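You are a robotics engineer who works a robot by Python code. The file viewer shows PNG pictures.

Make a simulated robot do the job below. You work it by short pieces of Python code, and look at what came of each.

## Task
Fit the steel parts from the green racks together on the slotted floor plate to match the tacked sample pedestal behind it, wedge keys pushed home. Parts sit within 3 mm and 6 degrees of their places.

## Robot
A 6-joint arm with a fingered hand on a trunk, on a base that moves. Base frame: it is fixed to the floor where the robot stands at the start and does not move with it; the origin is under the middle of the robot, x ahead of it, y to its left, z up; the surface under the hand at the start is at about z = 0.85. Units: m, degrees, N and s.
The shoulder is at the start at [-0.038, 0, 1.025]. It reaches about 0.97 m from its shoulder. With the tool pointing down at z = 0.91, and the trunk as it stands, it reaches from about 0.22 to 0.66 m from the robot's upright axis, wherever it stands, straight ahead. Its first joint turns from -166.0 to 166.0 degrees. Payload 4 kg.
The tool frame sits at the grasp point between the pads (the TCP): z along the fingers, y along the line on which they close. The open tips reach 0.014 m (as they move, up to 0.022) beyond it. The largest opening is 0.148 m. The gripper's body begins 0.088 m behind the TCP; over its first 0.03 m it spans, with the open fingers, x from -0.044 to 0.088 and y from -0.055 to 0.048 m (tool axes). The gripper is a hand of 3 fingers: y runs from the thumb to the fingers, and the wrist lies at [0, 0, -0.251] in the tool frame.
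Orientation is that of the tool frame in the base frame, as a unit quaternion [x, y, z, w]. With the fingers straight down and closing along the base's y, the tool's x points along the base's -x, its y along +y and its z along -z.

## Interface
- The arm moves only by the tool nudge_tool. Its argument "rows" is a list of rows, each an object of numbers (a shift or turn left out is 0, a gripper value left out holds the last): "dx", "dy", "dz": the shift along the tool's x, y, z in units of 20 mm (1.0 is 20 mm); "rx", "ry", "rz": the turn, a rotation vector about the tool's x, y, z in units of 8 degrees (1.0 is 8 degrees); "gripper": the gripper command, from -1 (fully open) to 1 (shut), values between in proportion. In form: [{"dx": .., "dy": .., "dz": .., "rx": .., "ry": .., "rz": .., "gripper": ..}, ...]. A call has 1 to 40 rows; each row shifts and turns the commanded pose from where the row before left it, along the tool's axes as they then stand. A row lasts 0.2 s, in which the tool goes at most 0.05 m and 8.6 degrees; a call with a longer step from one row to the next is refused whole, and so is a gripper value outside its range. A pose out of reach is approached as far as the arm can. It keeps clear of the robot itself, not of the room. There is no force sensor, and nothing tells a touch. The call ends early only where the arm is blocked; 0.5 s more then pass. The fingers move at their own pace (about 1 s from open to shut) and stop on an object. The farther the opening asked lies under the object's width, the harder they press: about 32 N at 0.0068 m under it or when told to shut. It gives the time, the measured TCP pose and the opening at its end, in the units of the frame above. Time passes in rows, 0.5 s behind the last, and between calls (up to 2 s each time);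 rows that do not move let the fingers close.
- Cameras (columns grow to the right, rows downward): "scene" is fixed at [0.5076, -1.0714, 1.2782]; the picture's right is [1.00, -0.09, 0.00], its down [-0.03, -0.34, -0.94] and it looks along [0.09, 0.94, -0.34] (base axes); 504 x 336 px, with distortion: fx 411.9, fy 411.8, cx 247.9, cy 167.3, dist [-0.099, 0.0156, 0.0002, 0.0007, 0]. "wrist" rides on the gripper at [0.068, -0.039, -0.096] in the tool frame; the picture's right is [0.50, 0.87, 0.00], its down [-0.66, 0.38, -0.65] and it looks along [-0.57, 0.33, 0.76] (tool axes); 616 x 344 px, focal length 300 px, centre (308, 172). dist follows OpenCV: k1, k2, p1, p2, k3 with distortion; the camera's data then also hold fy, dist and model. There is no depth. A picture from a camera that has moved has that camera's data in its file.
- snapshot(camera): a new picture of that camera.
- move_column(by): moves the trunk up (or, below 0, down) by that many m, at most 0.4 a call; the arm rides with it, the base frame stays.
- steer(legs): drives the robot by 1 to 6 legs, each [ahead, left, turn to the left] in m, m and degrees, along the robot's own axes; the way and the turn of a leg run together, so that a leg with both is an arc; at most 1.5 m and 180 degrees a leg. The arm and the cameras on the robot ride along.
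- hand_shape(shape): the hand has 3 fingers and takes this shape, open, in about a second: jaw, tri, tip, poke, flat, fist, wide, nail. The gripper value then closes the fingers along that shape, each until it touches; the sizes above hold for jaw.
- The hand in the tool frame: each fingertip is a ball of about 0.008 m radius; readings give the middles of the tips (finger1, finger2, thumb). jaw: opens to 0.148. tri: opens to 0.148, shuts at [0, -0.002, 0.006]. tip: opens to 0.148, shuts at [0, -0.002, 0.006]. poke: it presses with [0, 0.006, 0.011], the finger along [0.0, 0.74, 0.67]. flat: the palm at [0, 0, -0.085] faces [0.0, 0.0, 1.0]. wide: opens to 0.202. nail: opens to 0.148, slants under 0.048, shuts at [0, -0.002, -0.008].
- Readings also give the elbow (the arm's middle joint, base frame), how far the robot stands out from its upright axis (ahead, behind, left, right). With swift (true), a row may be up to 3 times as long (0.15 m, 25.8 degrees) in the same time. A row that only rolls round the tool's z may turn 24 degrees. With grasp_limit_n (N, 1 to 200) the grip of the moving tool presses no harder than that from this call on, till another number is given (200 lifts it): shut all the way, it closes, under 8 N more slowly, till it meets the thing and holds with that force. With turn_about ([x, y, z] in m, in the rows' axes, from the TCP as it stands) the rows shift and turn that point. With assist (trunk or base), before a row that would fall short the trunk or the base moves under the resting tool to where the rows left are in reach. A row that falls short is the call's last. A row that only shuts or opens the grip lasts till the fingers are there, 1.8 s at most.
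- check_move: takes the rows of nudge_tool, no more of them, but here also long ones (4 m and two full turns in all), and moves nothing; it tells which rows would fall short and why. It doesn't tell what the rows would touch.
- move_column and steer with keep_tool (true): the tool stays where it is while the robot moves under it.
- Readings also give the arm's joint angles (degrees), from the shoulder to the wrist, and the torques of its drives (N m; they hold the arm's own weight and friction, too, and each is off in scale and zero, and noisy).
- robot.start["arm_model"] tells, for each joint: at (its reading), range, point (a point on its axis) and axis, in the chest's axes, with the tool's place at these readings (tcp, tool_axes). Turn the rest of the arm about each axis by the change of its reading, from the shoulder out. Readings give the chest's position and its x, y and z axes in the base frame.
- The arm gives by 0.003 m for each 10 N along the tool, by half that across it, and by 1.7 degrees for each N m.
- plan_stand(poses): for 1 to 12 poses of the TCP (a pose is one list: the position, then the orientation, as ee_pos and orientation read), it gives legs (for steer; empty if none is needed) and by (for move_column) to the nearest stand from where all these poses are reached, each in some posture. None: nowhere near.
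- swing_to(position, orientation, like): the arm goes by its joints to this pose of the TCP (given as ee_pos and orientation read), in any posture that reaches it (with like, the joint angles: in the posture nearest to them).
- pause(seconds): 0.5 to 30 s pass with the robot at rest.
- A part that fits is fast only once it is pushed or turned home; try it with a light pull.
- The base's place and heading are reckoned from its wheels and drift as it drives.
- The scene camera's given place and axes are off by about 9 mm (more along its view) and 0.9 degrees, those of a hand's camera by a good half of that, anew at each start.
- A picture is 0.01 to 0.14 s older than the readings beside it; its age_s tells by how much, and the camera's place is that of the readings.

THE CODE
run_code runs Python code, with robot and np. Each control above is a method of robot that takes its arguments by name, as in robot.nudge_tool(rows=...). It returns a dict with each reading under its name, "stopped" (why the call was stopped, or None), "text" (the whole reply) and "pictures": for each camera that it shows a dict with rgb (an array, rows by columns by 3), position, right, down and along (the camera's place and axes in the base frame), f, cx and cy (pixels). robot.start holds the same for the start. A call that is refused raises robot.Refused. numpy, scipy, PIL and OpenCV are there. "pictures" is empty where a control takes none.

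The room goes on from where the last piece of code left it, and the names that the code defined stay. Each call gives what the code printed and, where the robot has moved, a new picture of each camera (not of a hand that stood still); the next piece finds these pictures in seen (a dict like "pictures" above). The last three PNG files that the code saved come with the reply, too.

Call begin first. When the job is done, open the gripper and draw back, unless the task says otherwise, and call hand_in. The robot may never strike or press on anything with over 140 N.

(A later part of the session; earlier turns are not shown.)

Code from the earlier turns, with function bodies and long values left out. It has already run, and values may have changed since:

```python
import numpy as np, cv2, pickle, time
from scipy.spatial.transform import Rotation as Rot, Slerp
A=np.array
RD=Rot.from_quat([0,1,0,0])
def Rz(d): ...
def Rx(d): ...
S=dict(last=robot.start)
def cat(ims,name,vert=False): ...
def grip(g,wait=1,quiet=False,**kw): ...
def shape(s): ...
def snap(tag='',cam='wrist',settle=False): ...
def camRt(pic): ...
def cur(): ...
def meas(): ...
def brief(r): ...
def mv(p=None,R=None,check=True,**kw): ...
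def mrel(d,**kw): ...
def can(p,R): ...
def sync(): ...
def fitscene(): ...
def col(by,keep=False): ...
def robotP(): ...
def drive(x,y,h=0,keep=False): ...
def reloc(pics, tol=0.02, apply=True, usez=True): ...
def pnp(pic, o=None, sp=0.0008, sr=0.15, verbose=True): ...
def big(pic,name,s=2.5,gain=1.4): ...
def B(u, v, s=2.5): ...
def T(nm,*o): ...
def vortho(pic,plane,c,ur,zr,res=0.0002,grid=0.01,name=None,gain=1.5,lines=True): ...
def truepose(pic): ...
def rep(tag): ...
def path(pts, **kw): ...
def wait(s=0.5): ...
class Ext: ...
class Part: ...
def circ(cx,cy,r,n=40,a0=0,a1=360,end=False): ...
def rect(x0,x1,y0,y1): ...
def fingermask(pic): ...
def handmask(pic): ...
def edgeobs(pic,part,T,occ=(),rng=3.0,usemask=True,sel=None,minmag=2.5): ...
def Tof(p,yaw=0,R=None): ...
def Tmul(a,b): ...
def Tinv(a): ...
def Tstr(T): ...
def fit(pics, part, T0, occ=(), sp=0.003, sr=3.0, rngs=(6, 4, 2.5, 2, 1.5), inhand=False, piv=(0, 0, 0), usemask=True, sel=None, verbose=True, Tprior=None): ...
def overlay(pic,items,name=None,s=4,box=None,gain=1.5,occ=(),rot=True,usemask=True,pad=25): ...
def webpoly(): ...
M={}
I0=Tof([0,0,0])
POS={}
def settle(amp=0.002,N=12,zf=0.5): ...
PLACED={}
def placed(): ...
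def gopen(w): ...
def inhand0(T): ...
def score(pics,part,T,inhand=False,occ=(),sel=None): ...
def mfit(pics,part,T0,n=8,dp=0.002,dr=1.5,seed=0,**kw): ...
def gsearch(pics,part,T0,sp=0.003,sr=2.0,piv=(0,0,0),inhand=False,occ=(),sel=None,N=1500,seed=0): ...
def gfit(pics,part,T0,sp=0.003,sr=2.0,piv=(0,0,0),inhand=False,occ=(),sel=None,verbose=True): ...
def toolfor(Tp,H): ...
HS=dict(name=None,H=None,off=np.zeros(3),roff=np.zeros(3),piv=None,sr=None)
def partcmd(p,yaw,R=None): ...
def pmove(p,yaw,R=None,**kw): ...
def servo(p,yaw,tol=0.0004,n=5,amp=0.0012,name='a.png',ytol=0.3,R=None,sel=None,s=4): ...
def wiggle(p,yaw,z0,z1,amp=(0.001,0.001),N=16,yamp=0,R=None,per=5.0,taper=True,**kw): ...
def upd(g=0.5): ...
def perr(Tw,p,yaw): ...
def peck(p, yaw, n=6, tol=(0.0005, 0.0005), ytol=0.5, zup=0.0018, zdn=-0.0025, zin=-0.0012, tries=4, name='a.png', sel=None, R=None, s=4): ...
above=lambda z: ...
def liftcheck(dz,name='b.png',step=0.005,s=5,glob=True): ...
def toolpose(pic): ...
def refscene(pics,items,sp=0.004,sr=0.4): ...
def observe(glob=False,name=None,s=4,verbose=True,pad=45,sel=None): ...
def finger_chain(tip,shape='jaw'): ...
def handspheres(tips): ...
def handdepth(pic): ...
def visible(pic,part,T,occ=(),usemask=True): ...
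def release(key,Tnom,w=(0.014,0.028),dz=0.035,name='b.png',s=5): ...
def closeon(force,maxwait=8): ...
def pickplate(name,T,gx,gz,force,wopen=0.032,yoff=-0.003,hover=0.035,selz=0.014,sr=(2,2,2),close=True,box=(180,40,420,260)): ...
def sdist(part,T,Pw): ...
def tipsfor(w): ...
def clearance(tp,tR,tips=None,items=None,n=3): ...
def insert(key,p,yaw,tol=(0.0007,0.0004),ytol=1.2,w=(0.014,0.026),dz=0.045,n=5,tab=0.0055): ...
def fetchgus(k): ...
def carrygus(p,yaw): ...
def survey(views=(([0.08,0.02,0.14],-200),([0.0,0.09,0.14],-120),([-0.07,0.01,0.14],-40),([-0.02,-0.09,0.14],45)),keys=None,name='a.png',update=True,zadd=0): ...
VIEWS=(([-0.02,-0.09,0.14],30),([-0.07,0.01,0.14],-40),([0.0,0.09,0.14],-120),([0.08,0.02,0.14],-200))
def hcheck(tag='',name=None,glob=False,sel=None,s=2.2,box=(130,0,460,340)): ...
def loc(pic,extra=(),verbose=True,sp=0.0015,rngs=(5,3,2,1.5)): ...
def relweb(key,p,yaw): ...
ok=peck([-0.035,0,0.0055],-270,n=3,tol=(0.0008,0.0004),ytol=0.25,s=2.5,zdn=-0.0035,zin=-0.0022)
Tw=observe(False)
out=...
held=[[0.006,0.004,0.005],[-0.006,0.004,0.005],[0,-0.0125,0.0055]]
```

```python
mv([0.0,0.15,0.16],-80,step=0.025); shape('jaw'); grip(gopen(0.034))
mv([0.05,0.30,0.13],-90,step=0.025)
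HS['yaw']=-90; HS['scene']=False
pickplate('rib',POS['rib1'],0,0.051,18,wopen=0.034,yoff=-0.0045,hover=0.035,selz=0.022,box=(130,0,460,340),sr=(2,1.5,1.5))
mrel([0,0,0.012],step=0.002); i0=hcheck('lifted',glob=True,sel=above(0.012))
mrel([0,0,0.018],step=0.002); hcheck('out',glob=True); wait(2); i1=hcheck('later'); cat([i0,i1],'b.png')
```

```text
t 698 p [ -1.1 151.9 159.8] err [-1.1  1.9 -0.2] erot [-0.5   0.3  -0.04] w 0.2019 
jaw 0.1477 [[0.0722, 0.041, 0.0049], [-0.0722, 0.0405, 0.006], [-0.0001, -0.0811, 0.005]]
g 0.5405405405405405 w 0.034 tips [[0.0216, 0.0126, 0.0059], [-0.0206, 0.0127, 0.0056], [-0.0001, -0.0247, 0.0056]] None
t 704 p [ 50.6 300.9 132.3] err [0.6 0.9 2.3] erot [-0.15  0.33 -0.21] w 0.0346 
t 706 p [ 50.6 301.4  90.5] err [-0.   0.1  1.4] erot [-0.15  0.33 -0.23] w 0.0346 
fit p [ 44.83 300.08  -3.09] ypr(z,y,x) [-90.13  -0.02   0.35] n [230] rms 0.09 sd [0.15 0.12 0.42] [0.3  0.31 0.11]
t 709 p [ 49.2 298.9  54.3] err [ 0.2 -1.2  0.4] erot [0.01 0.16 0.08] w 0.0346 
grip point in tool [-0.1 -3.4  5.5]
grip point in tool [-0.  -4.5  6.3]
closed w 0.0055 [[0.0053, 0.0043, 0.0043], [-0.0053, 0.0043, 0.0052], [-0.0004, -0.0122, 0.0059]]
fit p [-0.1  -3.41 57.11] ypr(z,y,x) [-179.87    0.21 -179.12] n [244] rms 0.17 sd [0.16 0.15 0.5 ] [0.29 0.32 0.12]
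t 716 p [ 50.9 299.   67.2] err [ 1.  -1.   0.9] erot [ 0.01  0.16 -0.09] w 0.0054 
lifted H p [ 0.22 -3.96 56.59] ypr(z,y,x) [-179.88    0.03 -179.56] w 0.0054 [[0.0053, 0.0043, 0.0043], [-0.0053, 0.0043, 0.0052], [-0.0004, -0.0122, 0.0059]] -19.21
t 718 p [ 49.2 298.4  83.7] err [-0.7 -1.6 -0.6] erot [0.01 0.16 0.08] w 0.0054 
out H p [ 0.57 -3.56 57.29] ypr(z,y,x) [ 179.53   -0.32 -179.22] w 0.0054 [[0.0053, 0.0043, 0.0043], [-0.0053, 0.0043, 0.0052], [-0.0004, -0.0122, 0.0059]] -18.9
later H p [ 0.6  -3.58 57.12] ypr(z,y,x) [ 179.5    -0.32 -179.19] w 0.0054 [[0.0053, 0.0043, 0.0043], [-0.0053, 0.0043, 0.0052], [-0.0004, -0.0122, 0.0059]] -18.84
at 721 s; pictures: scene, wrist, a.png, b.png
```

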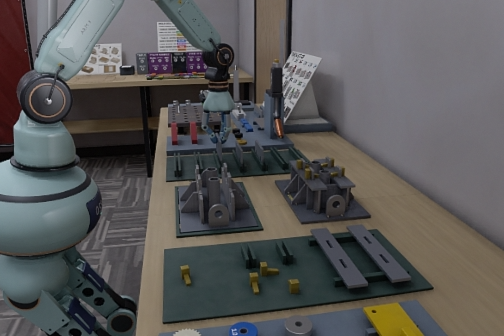

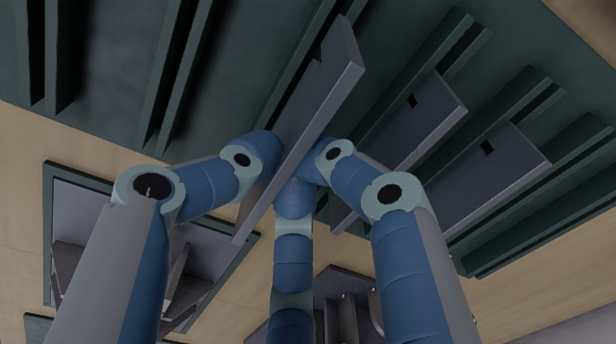

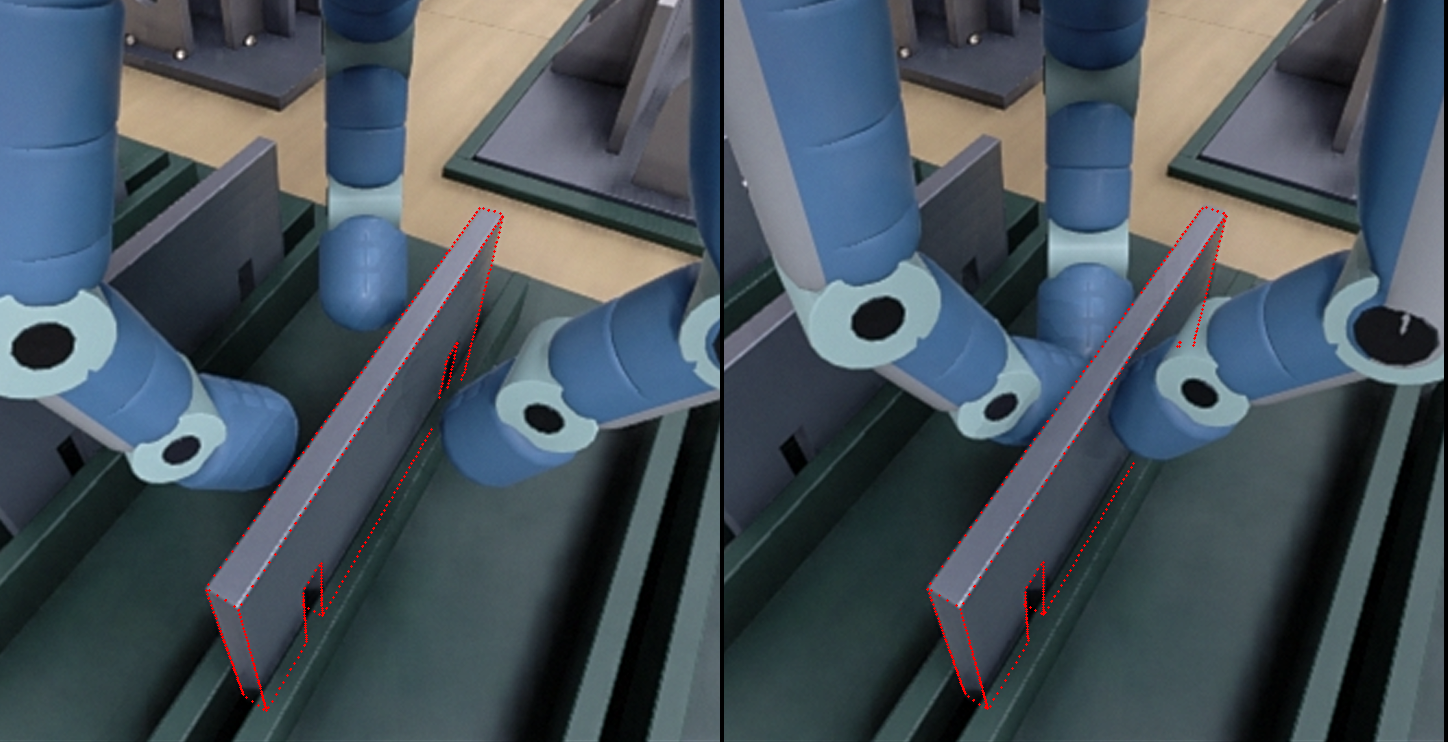

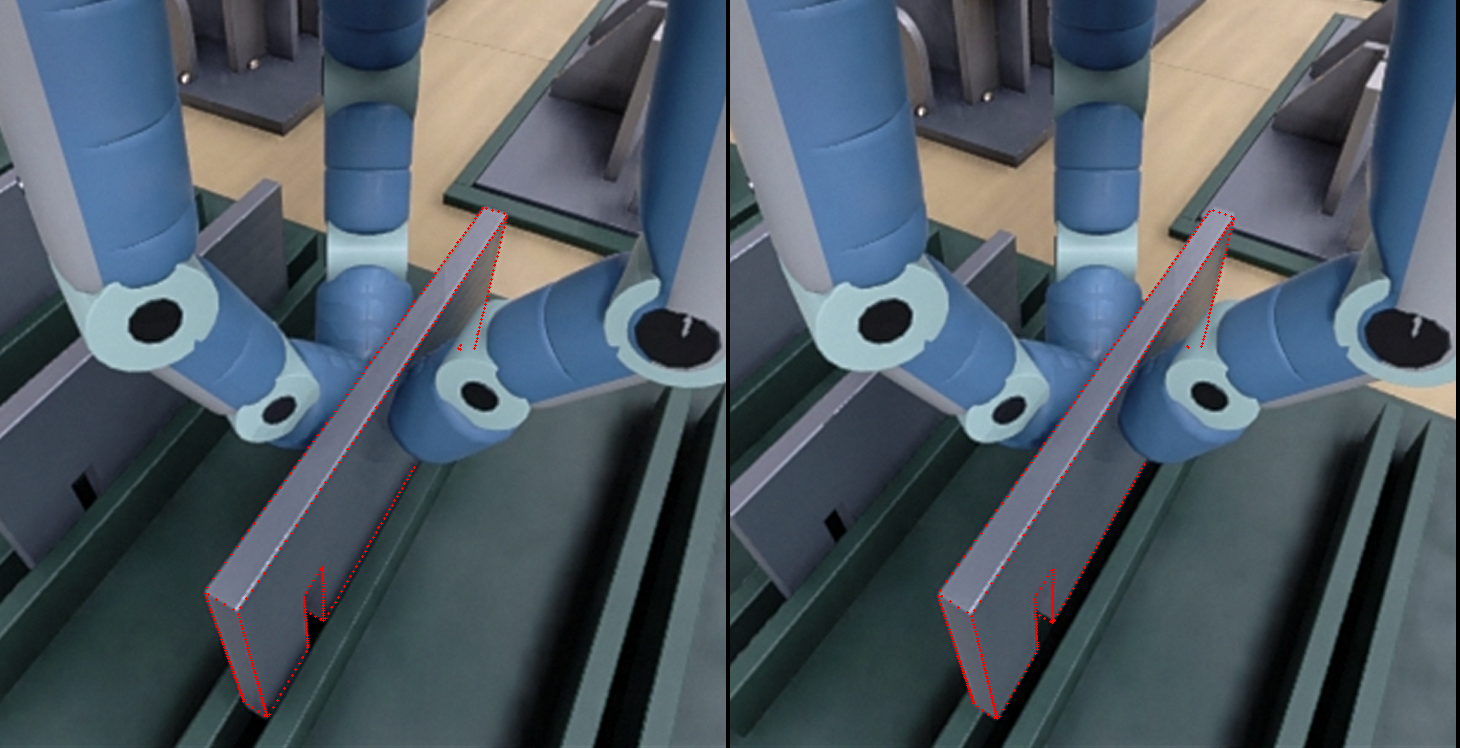

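```python
def ribtarget(yn):
    a_=PLACED['web1']; b_=PLACED['web2']
    pa=a_[0]+a_[1]@A([-yn,0,0.045]); pb=b_[0]+b_[1]@A([yn,0,0.045]); c=(pa+pb)/2
    return A([c[0],c[1],0]),np.degrees(np.arctan2(pa[1]-pb[1],pa[0]-pb[0]))
pt,yw=ribtarget(-0.07); yw-=180; print(pt,yw)
HS['off']=np.zeros(3); HS['roff']=np.zeros(3); HS['scene']=True
mv(cur()[0]*[1,1,0]+[0,0,0.17],step=0.012)
pmove(pt+[0,0,0.11],yw,step=0.018,astep=6); pmove(pt+[0,0,0.066],yw,step=0.008)
Tw=observe(True,'a.png',s=2.5,pad=60); upd(0.7)
for z in (0.03,0.026): print(z,clearance(*partcmd(pt+[0,0,z],yw)))
```

```text
[ 0.0001 -0.0701  0.    ] -179.42065567598746
t 722 p [ 50.2 299.7 170.2] err [ 0.3 -0.3  0.2] erot [0.01 0.16 0.08] w 0.0054 
t 727 p [ -1.2 -74.3 167.1] err [-1.   0.1 -0. ] erot [-0.22 -0.12 -0.31] w 0.0054 
t 729 p [ -1.9 -75.4 123.8] err [-1.7 -1.   0.7] erot [-0.33 -0.   -0.19] w 0.0054 
loc: true-cmd [-0.61 -0.86  1.19] [-0.01  0.03  0.04]
  part p [ -0.39 -71.55  68.32] ypr(z,y,x) [-179.05   -0.12    1.15] | slip [-0.1  0.4  1.2] [ 0.9 -0.1  0.4] tq -15.99 -6.26
0.03 [(-1.1, 'tube2', 'f2.0.5'), (21.9, 'web2', 'f1.0.5'), (22.4, 'web1', 'f0.0.6')]
0.026 [(-4.3, 'tube2', 'f2.0.6'), (18.5, 'web2', 'f1.0.6'), (18.9, 'web1', 'f0.0.7')]
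at 729 s; pictures: scene, wrist, a.png
```

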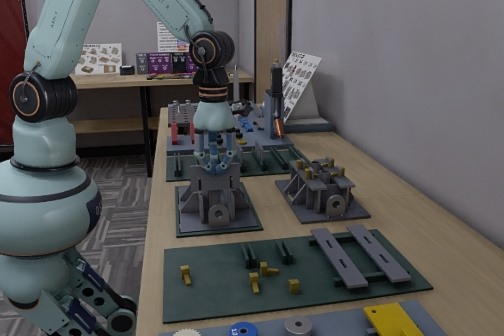

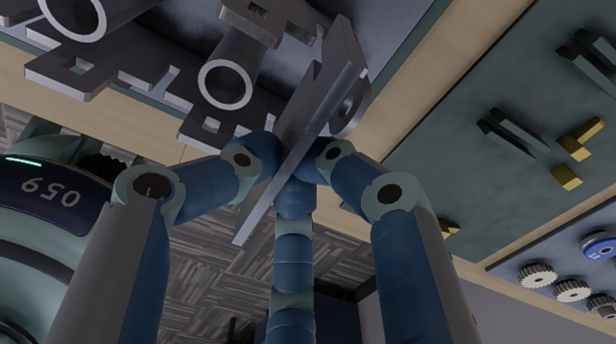

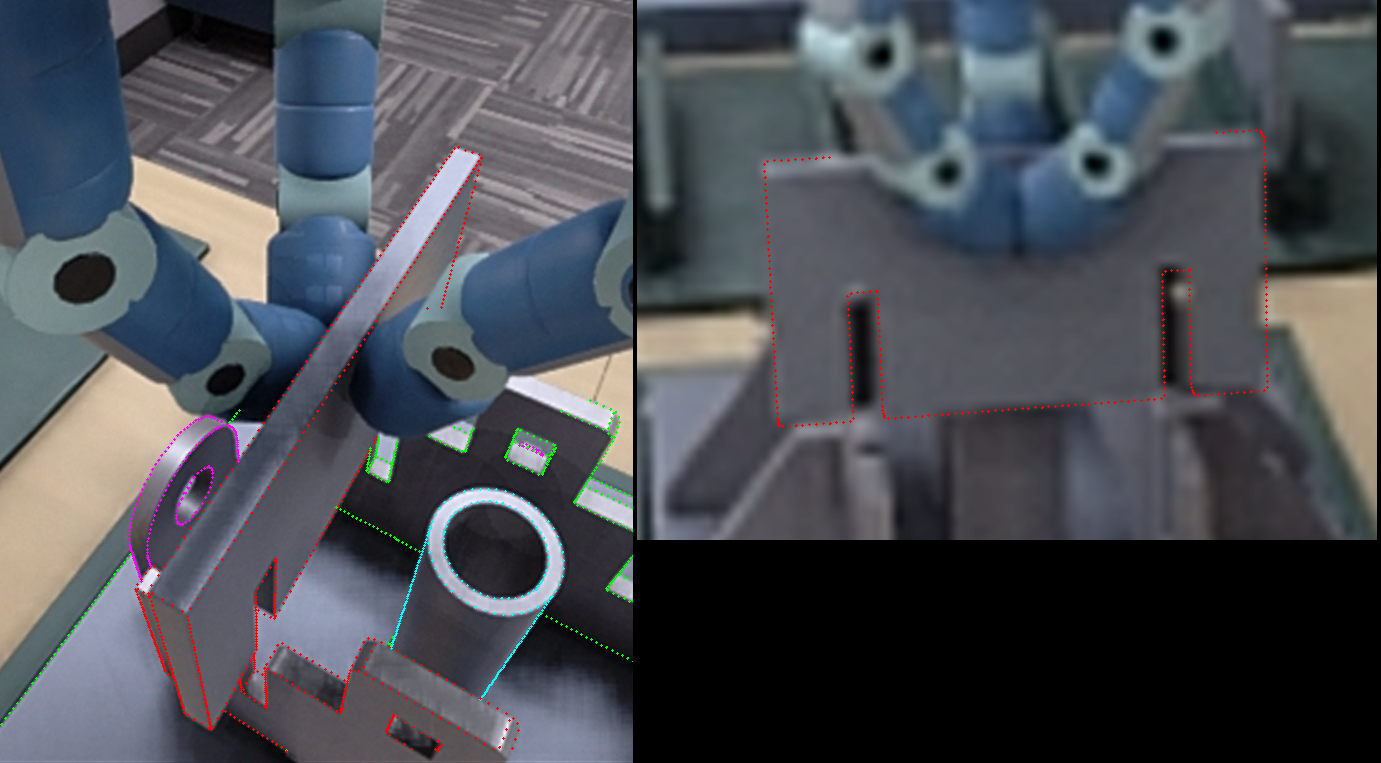

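```python
ok=peck(pt+[0,0,0.060],yw,n=3,tol=(0.0005,0.0005),ytol=0.4,s=2.5,zdn=-0.004,zin=-0.0025)
if ok:
    pmove(pt+[0,0,0.045],yw,step=0.003); Tw=observe(False); upd(0.5)
    pmove(pt+[0,0,0.0335],yw,step=0.003); Tw=observe(False,'a.png',s=3,pad=50); upd(0.5)
    print(clearance(toolpose(HS['pic'])[0],Rot.from_matrix(toolpose(HS['pic'])[1])))
```

```text
up 0 0 [-1.33  0.33  1.95] [-0.06 -0.01  0.26]
 up 0 1 [-0.02 -0.05  1.02] [-0.03 -0.27 -0.32]
DOWN 0 [-1.2   0.84 -2.54] [ 0.07 -0.06 -0.18] tq -16.68
t 732 p [ -1.3 -75.5 102.1] err [-0.5 -1.3  2.4] erot [-0.21 -0.03 -0.22] w 0.0054 
loc: true-cmd [ 0.38 -1.48  2.04] [0.03 0.07 0.03]
  part p [  0.23 -70.74  46.19] ypr(z,y,x) [-179.53   -0.06    0.01] | slip [ 0.   0.  -0.1] [-0.  -0.   0.1] tq -17.06 -5.44
t 734 p [ -1.6 -75.4  86.9] err [-0.7 -1.5 -0.8] erot [-0.21  0.01 -0.25] w 0.0054 
loc: true-cmd [ 0.76 -1.97  0.86] [-0.01  0.04  0.04]
  part p [  0.38 -70.64  32.63] ypr(z,y,x) [-178.81   -0.23   -0.4 ] | slip [ 0.2 -0.3 -0.3] [-0.4 -0.2  0.7] tq -17.37 -5.58
[(2.5, 'tube2', 'f2.0.4'), (22.7, 'web2', 'f2.0.7'), (23.5, 'web1', 'f2.0.7')]
at 734 s; pictures: scene, wrist, a.png
```

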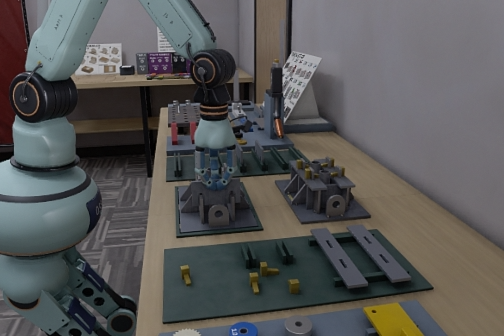

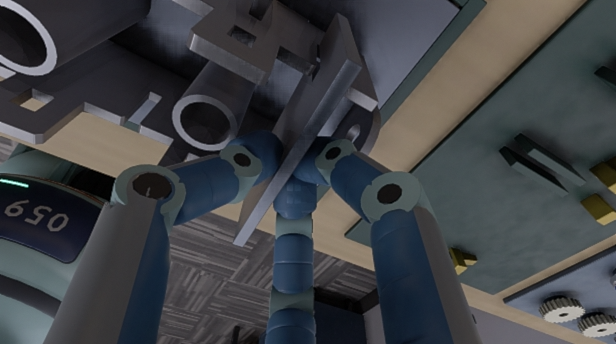

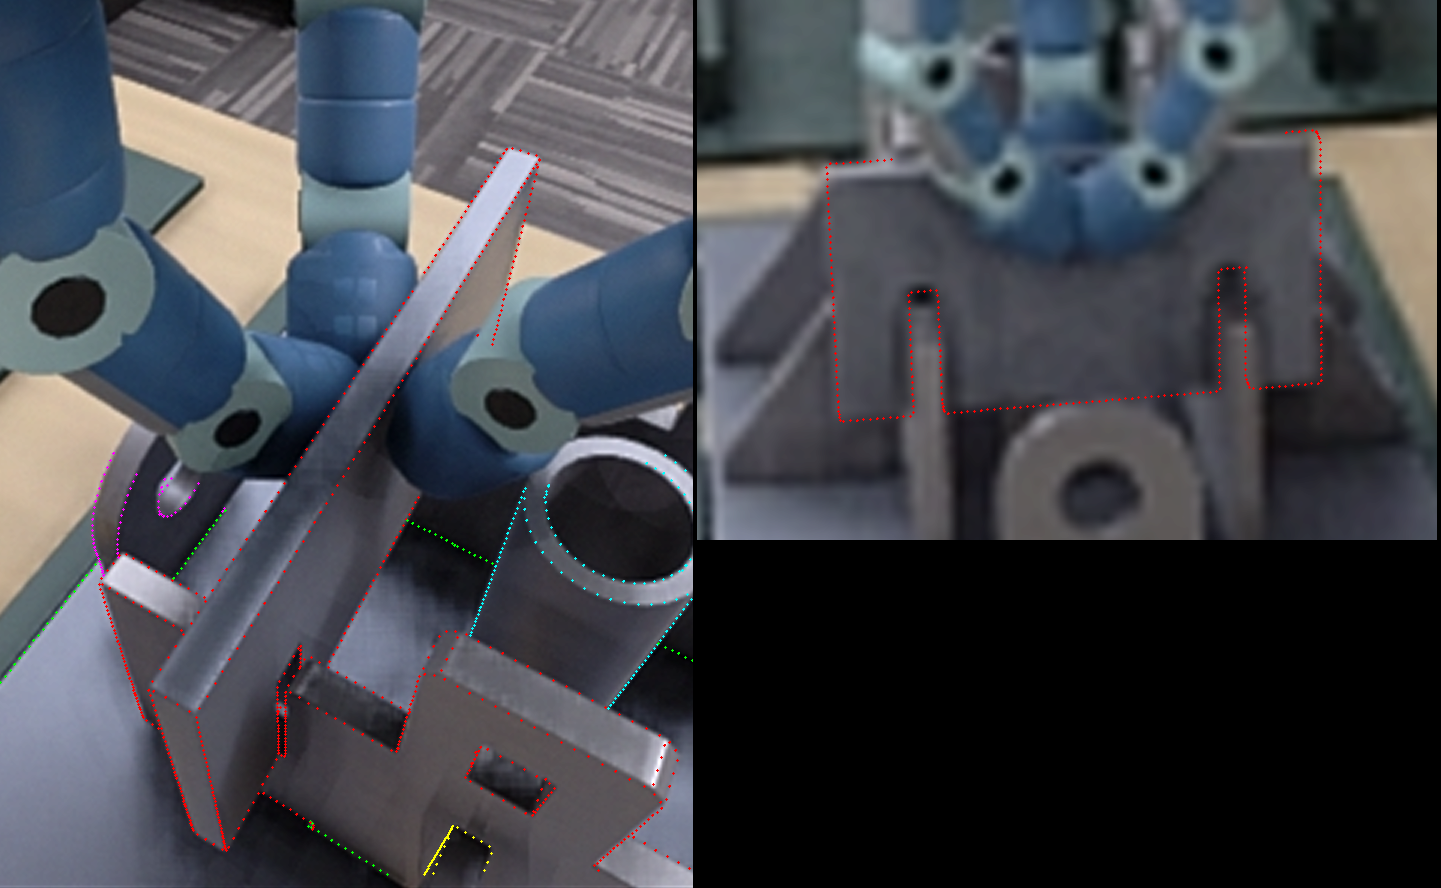

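```python
ok=peck(pt+[0,0,0.0305],yw,n=3,tol=(0.0005,0.0004),ytol=0.5,s=3,zup=0.002,zdn=-0.0025,zin=-0.0017)
print(ok,clearance(toolpose(HS['pic'])[0],Rot.from_matrix(toolpose(HS['pic'])[1])))
```

```text
up 0 0 [ 0.54 -0.25  1.07] [ 0.26 -0.24  0.18]
 up 0 1 [ 0.19 -0.73  1.44] [ 0.02 -0.24 -0.29]
 up 0 2 [-0.4  -0.47  2.22] [ 0.26  0.14 -0.35]
 up 0 3 [-0.37 -0.11  1.4 ] [-0.3   0.23  0.23]
DOWN 0 [-0.67 -0.24 -1.79] [0.28 0.19 0.09] tq -16.55
True [(-1.4, 'tube2', 'f2.0.5'), (22.0, 'web1', 'f0.0.5'), (22.0, 'web2', 'f1.0.7')]
at 737 s; pictures: scene, wrist, a.png
```

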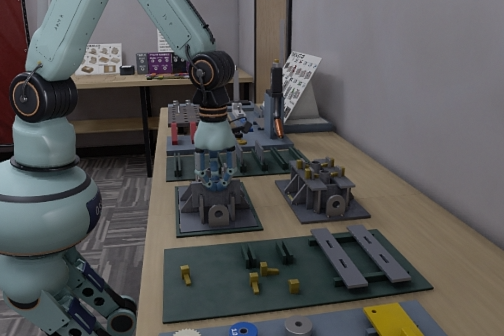

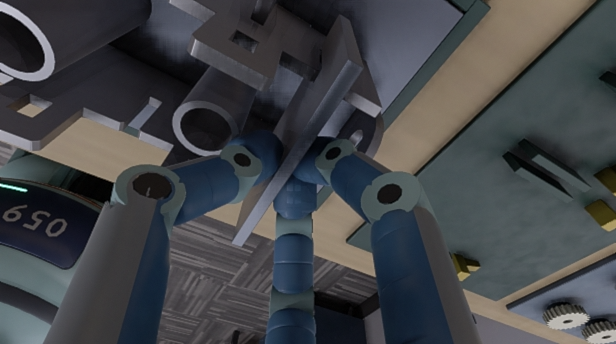

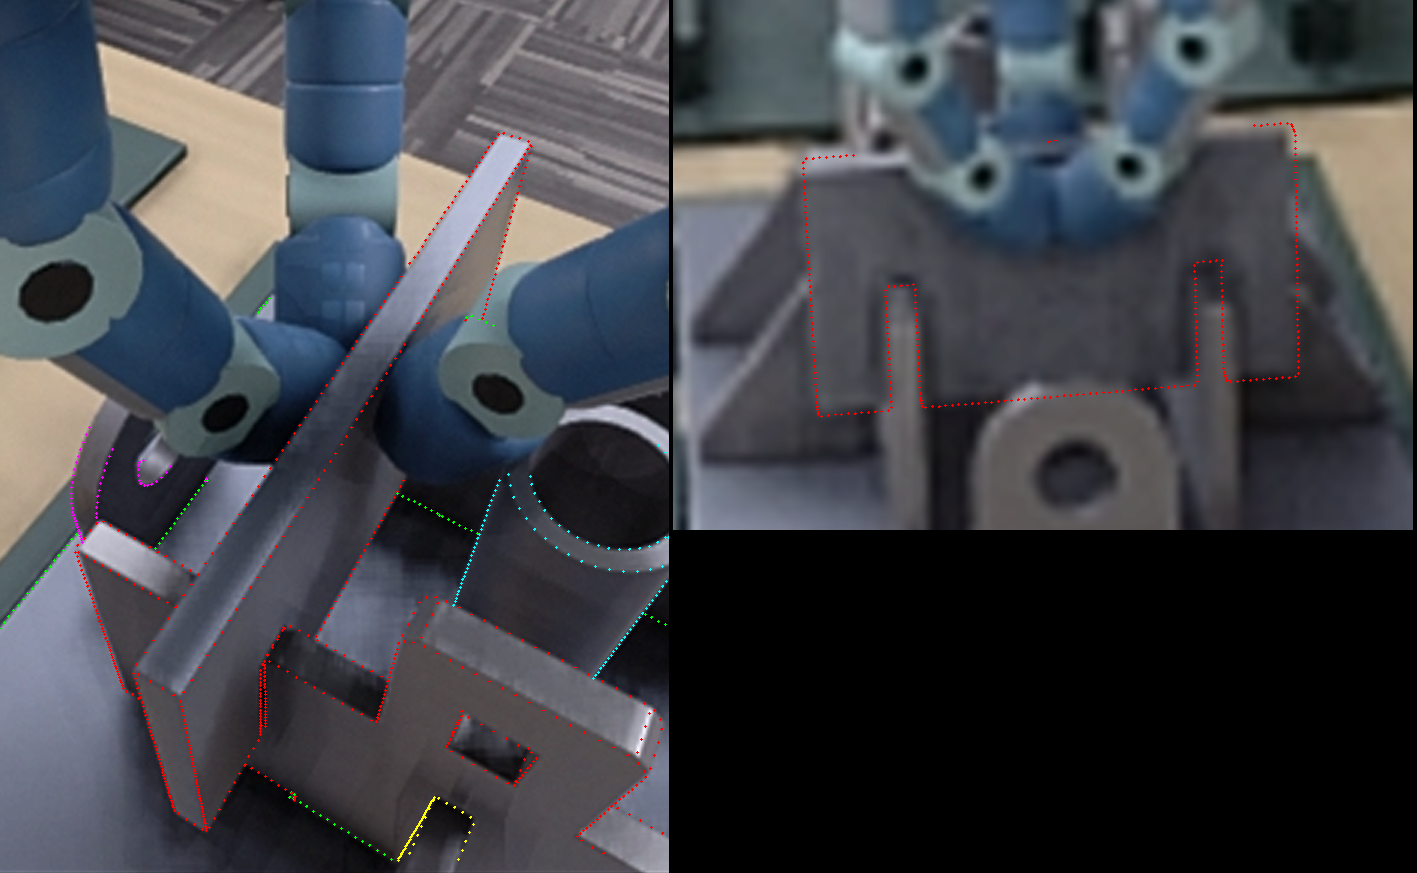

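```python
def findz(part,p,yaw,zs,name='a.png'):
    a=snap(); sc=snap('','scene'); sc['mate']=a
    best=None; tp=toolpose(a)
    loc(a,extra=[(part,Tof(A(p)+[0,0,z],yaw)) for z in (zs[0],zs[-1])],verbose=False)
    occ=placed()+[(M['plate'],I0)]
    scs=[score([a,sc],part,Tof(A(p)+[0,0,z],yaw),False,occ) for z in zs]; z=zs[int(np.argmax(scs))]
    T_=fit([a,sc],part,Tof(A(p)+[0,0,z],yaw),occ=occ,sp=0.001,sr=1.5,rngs=(3,2,1.5))
    if name: cat([overlay(a,[(part,T_),(M['plate'],I0)]+placed(),None,s=3,pad=50),overlay(sc,[(part,T_)]+placed(),None,s=8,pad=15)],name)
    return T_
def slide(key,pt,yw):
    for f in (5,3.5,2.5,1.5,1):
        grip(1,wait=3,grasp_limit_n=f)
        T_=findz(M['rib'],pt,yw,np.arange(0,0.0325,0.0008))
        if T_[0][2]<0.015: break
    return T_
T_=slide('rib1',pt,yw)
```

```text
g 1 w 0.0055 tips [[0.0059, 0.0046, 0.0052], [-0.0058, 0.0043, 0.0052], [0.0005, -0.0143, 0.0063]] None
fit p [  0.31 -69.69  27.78] ypr(z,y,x) [-179.8     0.39    0.15] n [321, 186] rms 0.23 sd [0.15 0.08 0.23] [0.09 0.16 0.07]
g 1 w 0.0016 tips [[0.0075, 0.0032, 0.0065], [-0.0058, 0.0024, 0.0063], [0.0003, -0.0102, 0.0069]] None
fit p [ -0.73 -70.39  -0.76] ypr(z,y,x) [179.91  -0.34   0.46] n [200, 185] rms 0.20 sd [0.24 0.31 0.26] [0.29 0.24 0.11]
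at 740 s; pictures: scene, wrist, a.png
```

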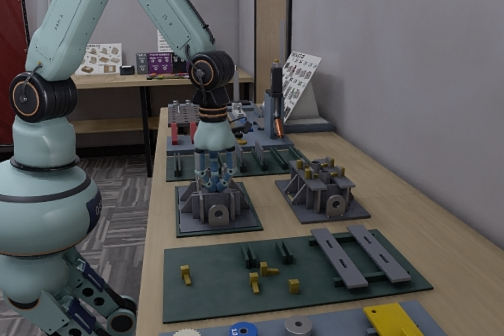

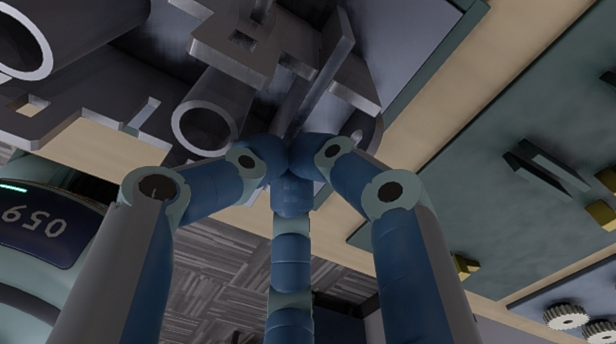

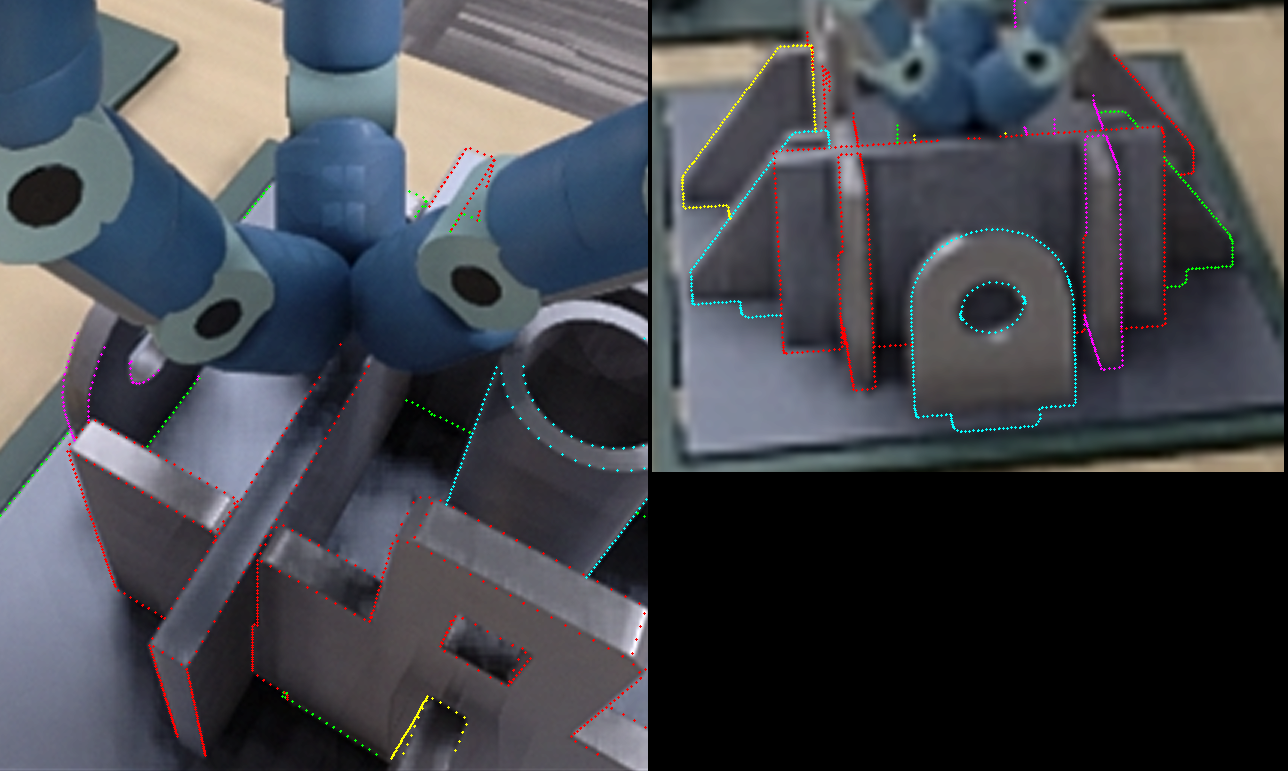

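```python
PLACED['rib1']=Tof(pt,yw)
def fetchrib(k,gz=0.052):
    mv(cur()[0]*[1,1,0]+[0,0,0.14],step=0.012); grip(gopen(0.034),grasp_limit_n=20,quiet=True)
    mv([POS[k][0][0]+0.004,0.30,0.14],-90,step=0.025)
    HS['yaw']=-90; HS['scene']=False
    pickplate('rib',POS[k],0,gz,18,wopen=0.034,yoff=-0.0045,hover=0.035,selz=0.022,box=(130,0,460,340),sr=(2,1.5,1.5))
    mrel([0,0,0.012],step=0.002); hcheck('lifted',glob=True,sel=above(0.012))
    mrel([0,0,0.018],step=0.002); hcheck('out',glob=True,name='b.png')
    return HS['H'][0][2]<0.0625 and S['last']['gripper_width']>0.002
def carryrib(pt,yw):
    HS['off']=np.zeros(3); HS['roff']=np.zeros(3); HS['scene']=True
    mv(cur()[0]*[1,1,0]+[0,0,0.17],step=0.012)
    pmove(pt+[0,0,0.11],yw,step=0.018,astep=6); pmove(pt+[0,0,0.095],yw,step=0.008); Tw=observe(True); upd(0.7)
    pmove(pt+[0,0,0.066],yw,step=0.006)
    Tw=observe(False,'c.png',s=2.5,pad=60); upd(0.7)
    for z in (0.034,0.03,0.026): print(z,clearance(*partcmd(pt+[0,0,z],yw)))
pt,yw=ribtarget(0.07); print(pt,yw)
if fetchrib('rib2'): carryrib(pt,yw)
```

```text
[0.0002 0.0699 0.    ] 0.580856487865275
t 741 p [ -1.1 -74.7 141.3] err [ 0.1 -0.4  1.3] erot [ 0.11 -0.14  0.04] w 0.0 
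t 746 p [115.1 300.6 137.2] err [-0.3  0.6 -2.8] erot [-0.48  0.18  0.11] w 0.0339 
t 748 p [116.2 299.9  90.7] err [ 1.4 -0.9 -1.5] erot [-0.39  0.26  0.11] w 0.0339 
fit p [109.85 300.07  -1.6 ] ypr(z,y,x) [-90.23  -0.24   0.71] n [233] rms 0.14 sd [0.15 0.13 0.62] [0.32 0.36 0.11]
t 751 p [113.7 301.   57. ] err [0.  0.7 0.6] erot [-0.32  0.18  0.18] w 0.0339 
grip point in tool [ 0.8 -4.2  6.7]
closed w 0.0039 [[0.0067, 0.0049, 0.0053], [-0.0052, 0.0049, 0.0065], [0.0006, -0.0104, 0.0051]]
fit p [ 0.59 -2.58 58.48] ypr(z,y,x) [ 179.74    0.17 -179.16] n [233] rms 0.17 sd [0.14 0.14 0.4 ] [0.26 0.31 0.12]
t 758 p [114.7 300.7  67.6] err [ 1.   0.4 -0.8] erot [-0.32  0.18 -0.31] w 0.0038 
lifted H p [ 0.53 -2.73 58.43] ypr(z,y,x) [ 179.69    0.31 -179.26] w 0.0038 [[0.0067, 0.0049, 0.0053], [-0.0052, 0.0049, 0.0065], [0.0006, -0.0104, 0.0051]] -21.58
t 760 p [115.7 298.7  86.1] err [ 2.  -1.6 -0.3] erot [-0.32  0.18 -0.31] w 0.0039 
out H p [ 0.9  -1.56 58.07] ypr(z,y,x) [ 179.32    0.15 -177.8 ] w 0.0039 [[0.0067, 0.0049, 0.0053], [-0.0052, 0.0049, 0.0065], [0.0006, -0.0104, 0.0051]] -21.11
t 762 p [115.8 300.2 168.1] err [ 2.1 -0.1 -1.9] erot [-0.32  0.18 -0.31] w 0.0039 
t 766 p [ -0.1  73.7 166.9] err [-1.3 -0.  -1.1] erot [-0.31  0.1  -0.13] w 0.0038 
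t 767 p [  1.3  73.6 153.1] err [ 0.1 -0.2  0.1] erot [-0.31  0.1  -0.13] w 0.0038 
loc: true-cmd [ 0.64 -0.09  0.1 ] [-0.03 -0.12 -0.02]
  part p [ 0.67 69.88 95.81] ypr(z,y,x) [0.68 0.   0.4 ] | slip [-0.2  0.3  0.7] [ 0.7 -0.   0.2] tq -14.41 -5.75
t 768 p [  1.8  74.2 123.2] err [0.8 0.1 0. ] erot [ 0.17  0.11 -0.  ] w 0.0039 
loc: true-cmd [ 2.28  0.69 -0.13] [0.06 0.03 0.03]
  part p [ 1.81 71.12 65.62] ypr(z,y,x) [0.63 0.27 0.4 ] | slip [-0.1  0.1 -0.2] [ 0.   0.1 -0. ] tq -14.39 -5.47
0.034 [(5.3, 'tube1', 'f2.0.3'), (22.4, 'web2', 'f2.0.6'), (24.7, 'web1', 'f2.0.6')]
0.03 [(2.0, 'tube1', 'f2.0.4'), (21.8, 'web2', 'f2.0.7'), (24.2, 'web1', 'f2.0.7')]
0.026 [(-1.2, 'tube1', 'f2.0.5'), (19.7, 'web2', 'f0.0.4'), (21.2, 'web1', 'f1.0.6')]
at 768 s; pictures: scene, wrist, a.png, b.png, c.png
```

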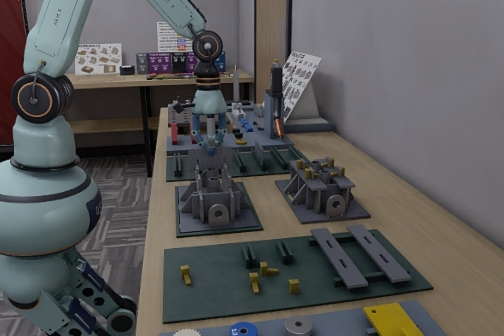

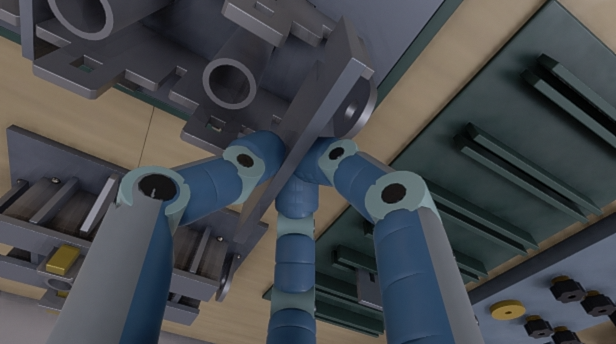

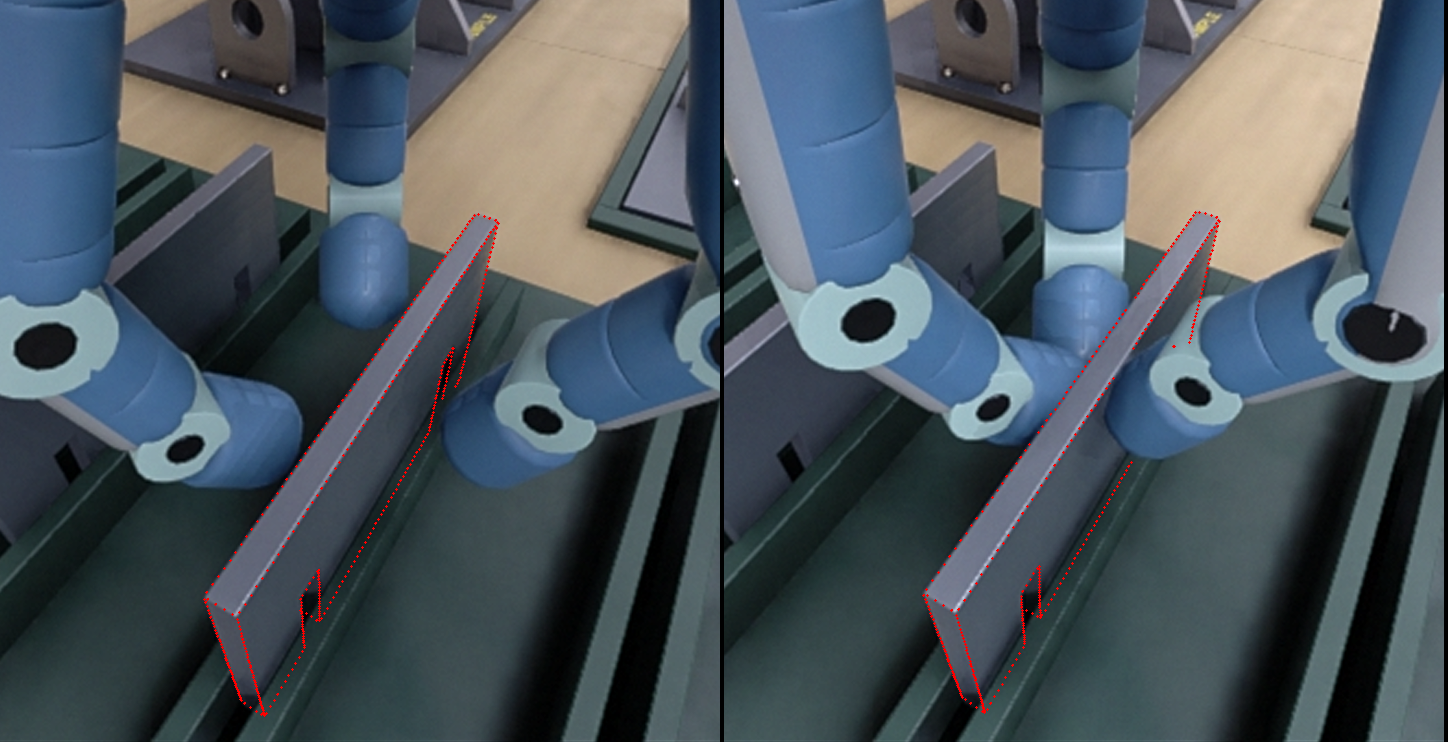

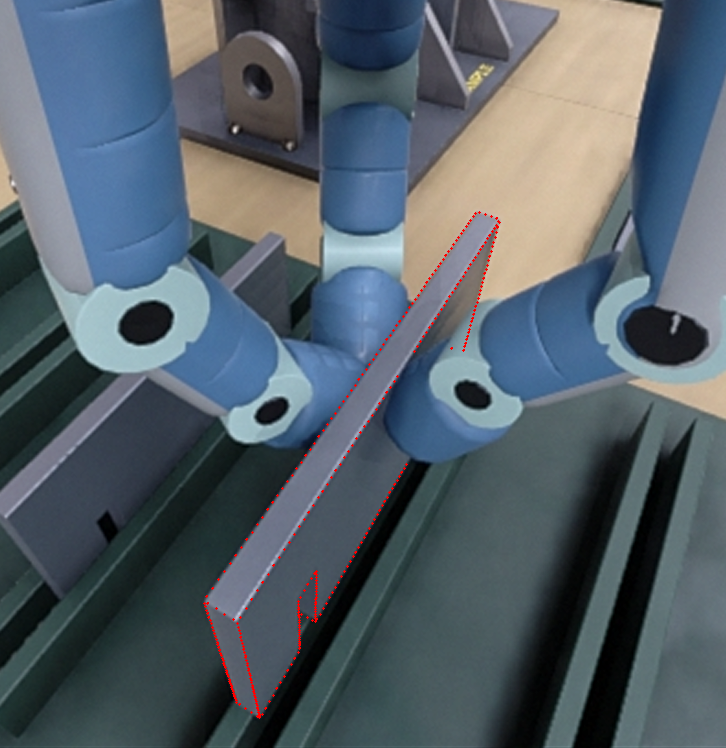

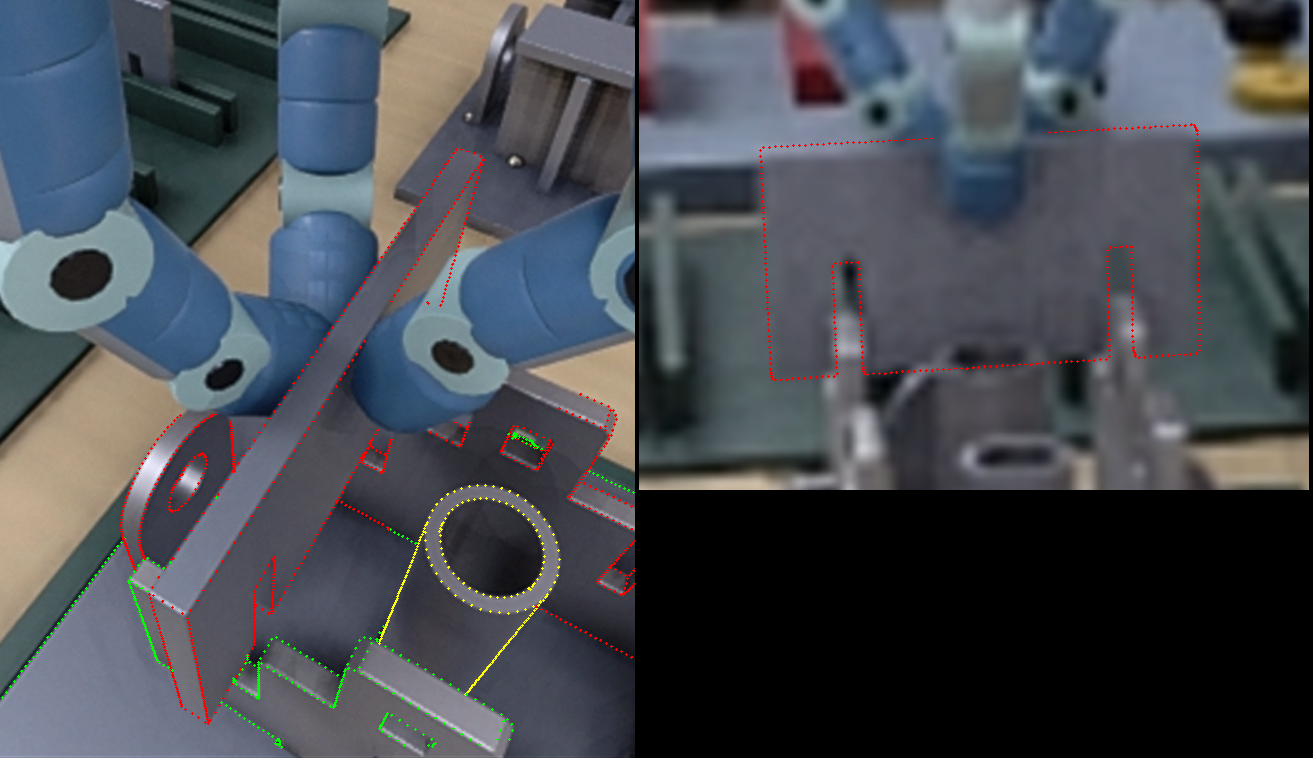

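```python
def ribin(key,pt,yw,zdn=-0.0035):
    ok=peck(pt+[0,0,0.060],yw,n=3,tol=(0.0005,0.0005),ytol=0.4,s=2.5,zdn=-0.004,zin=-0.0025)
    if not ok: return False
    pmove(pt+[0,0,0.045],yw,step=0.003); Tw=observe(False); upd(0.5)
    pmove(pt+[0,0,0.035],yw,step=0.003); Tw=observe(False,'b.png',s=3,pad=50); upd(0.5)
    ok=peck(pt+[0,0,0.0305],yw,n=4,tol=(0.0005,0.0004),ytol=0.5,s=3,zup=0.002,zdn=zdn,zin=-0.0017,name='b.png')
    print(ok,clearance(toolpose(HS['pic'])[0],Rot.from_matrix(toolpose(HS['pic'])[1])))
    if not ok: return False
    T_=slide(key,pt,yw)
    if T_[0][2]<0.0015: PLACED[key]=Tof(pt,yw); return True
    return False
print(ribin('rib2',pt,yw))
```

```text
up 0 0 [ 1.82 -0.19  2.55] [-0.17 -0.12  0.08]
 up 0 1 [-0.06 -0.38  1.2 ] [-0.07 -0.23  0.  ]
DOWN 0 [-1.13 -0.24 -3.76] [ 0.8  -0.59  0.19] tq -14.59
t 772 p [ -0.8  73.3 101.1] err [ 0.2 -0.5 -1. ] erot [-0.09 -0.27 -0.29] w 0.0039 
loc: true-cmd [ 1.86 -0.15 -1.25] [-0.02 -0.08 -0.08]
  part p [-0.46 69.07 43.31] ypr(z,y,x) [-0.43  0.03 -0.38] | slip [-0.3 -0.2 -0.1] [-0.3  0.2 -0.7] tq -15.06 -5.03
t 773 p [ 0.7 73.4 91.8] err [ 1.5 -0.5 -1.2] erot [-0.44 -0.11 -0.32] w 0.0039 
loc: true-cmd [ 2.07 -0.37 -1.12] [-0.04  0.01  0.04]
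  part p [-0.01 68.8  34.59] ypr(z,y,x) [ 1.03  0.13 -0.59] | slip [-0.1 -0.4  0.2] [-0.3  0.   0.5] tq -15.42 -4.95
 up 0 0 [ 0.37 -0.58  1.04] [-0.09  0.47 -0.16]
 up 0 1 [-0.11 -0.42  1.5 ] [-0.04  0.1   0.1 ]
 up 0 2 [-0.1   0.35  2.34] [-0.18 -0.35  0.11]
DOWN 0 [ 0.03  0.17 -2.29] [-0.13 -0.46  0.07] tq -15.09
True [(1.0, 'tube1', 'f2.0.5'), (22.1, 'web2', 'f0.0.5'), (22.4, 'web1', 'f1.0.5')]
g 1 w 0.0038 tips [[0.0067, 0.0051, 0.0049], [-0.0054, 0.0055, 0.0046], [-0.0001, -0.013, 0.0064]] None
fit p [ 0.25 70.36 26.86] ypr(z,y,x) [ 0.31 -0.27  0.53] n [299, 173] rms 0.18 sd [0.24 0.09 0.26] [0.11 0.23 0.08]
g 1 w 0.0041 tips [[0.0075, 0.0051, 0.0057], [-0.0069, 0.0052, 0.0056], [-0.0001, -0.013, 0.0064]] None
fit p [ 0.21 69.83 25.54] ypr(z,y,x) [ 0.48 -0.15  0.03] n [285, 172] rms 0.18 sd [0.25 0.1  0.27] [0.11 0.23 0.08]
g 1 w 0.0028 tips [[0.0068, 0.004, 0.0062], [-0.0057, 0.0037, 0.0056], [0.0007, -0.0094, 0.0058]] None
fit p [ 0.07 69.95  0.61] ypr(z,y,x) [ 1.   -0.05  0.42] n [211, 104] rms 0.19 sd [0.23 0.12 0.39] [0.13 0.29 0.1 ]
True
at 780 s; pictures: scene, wrist, b.png, a.png
```

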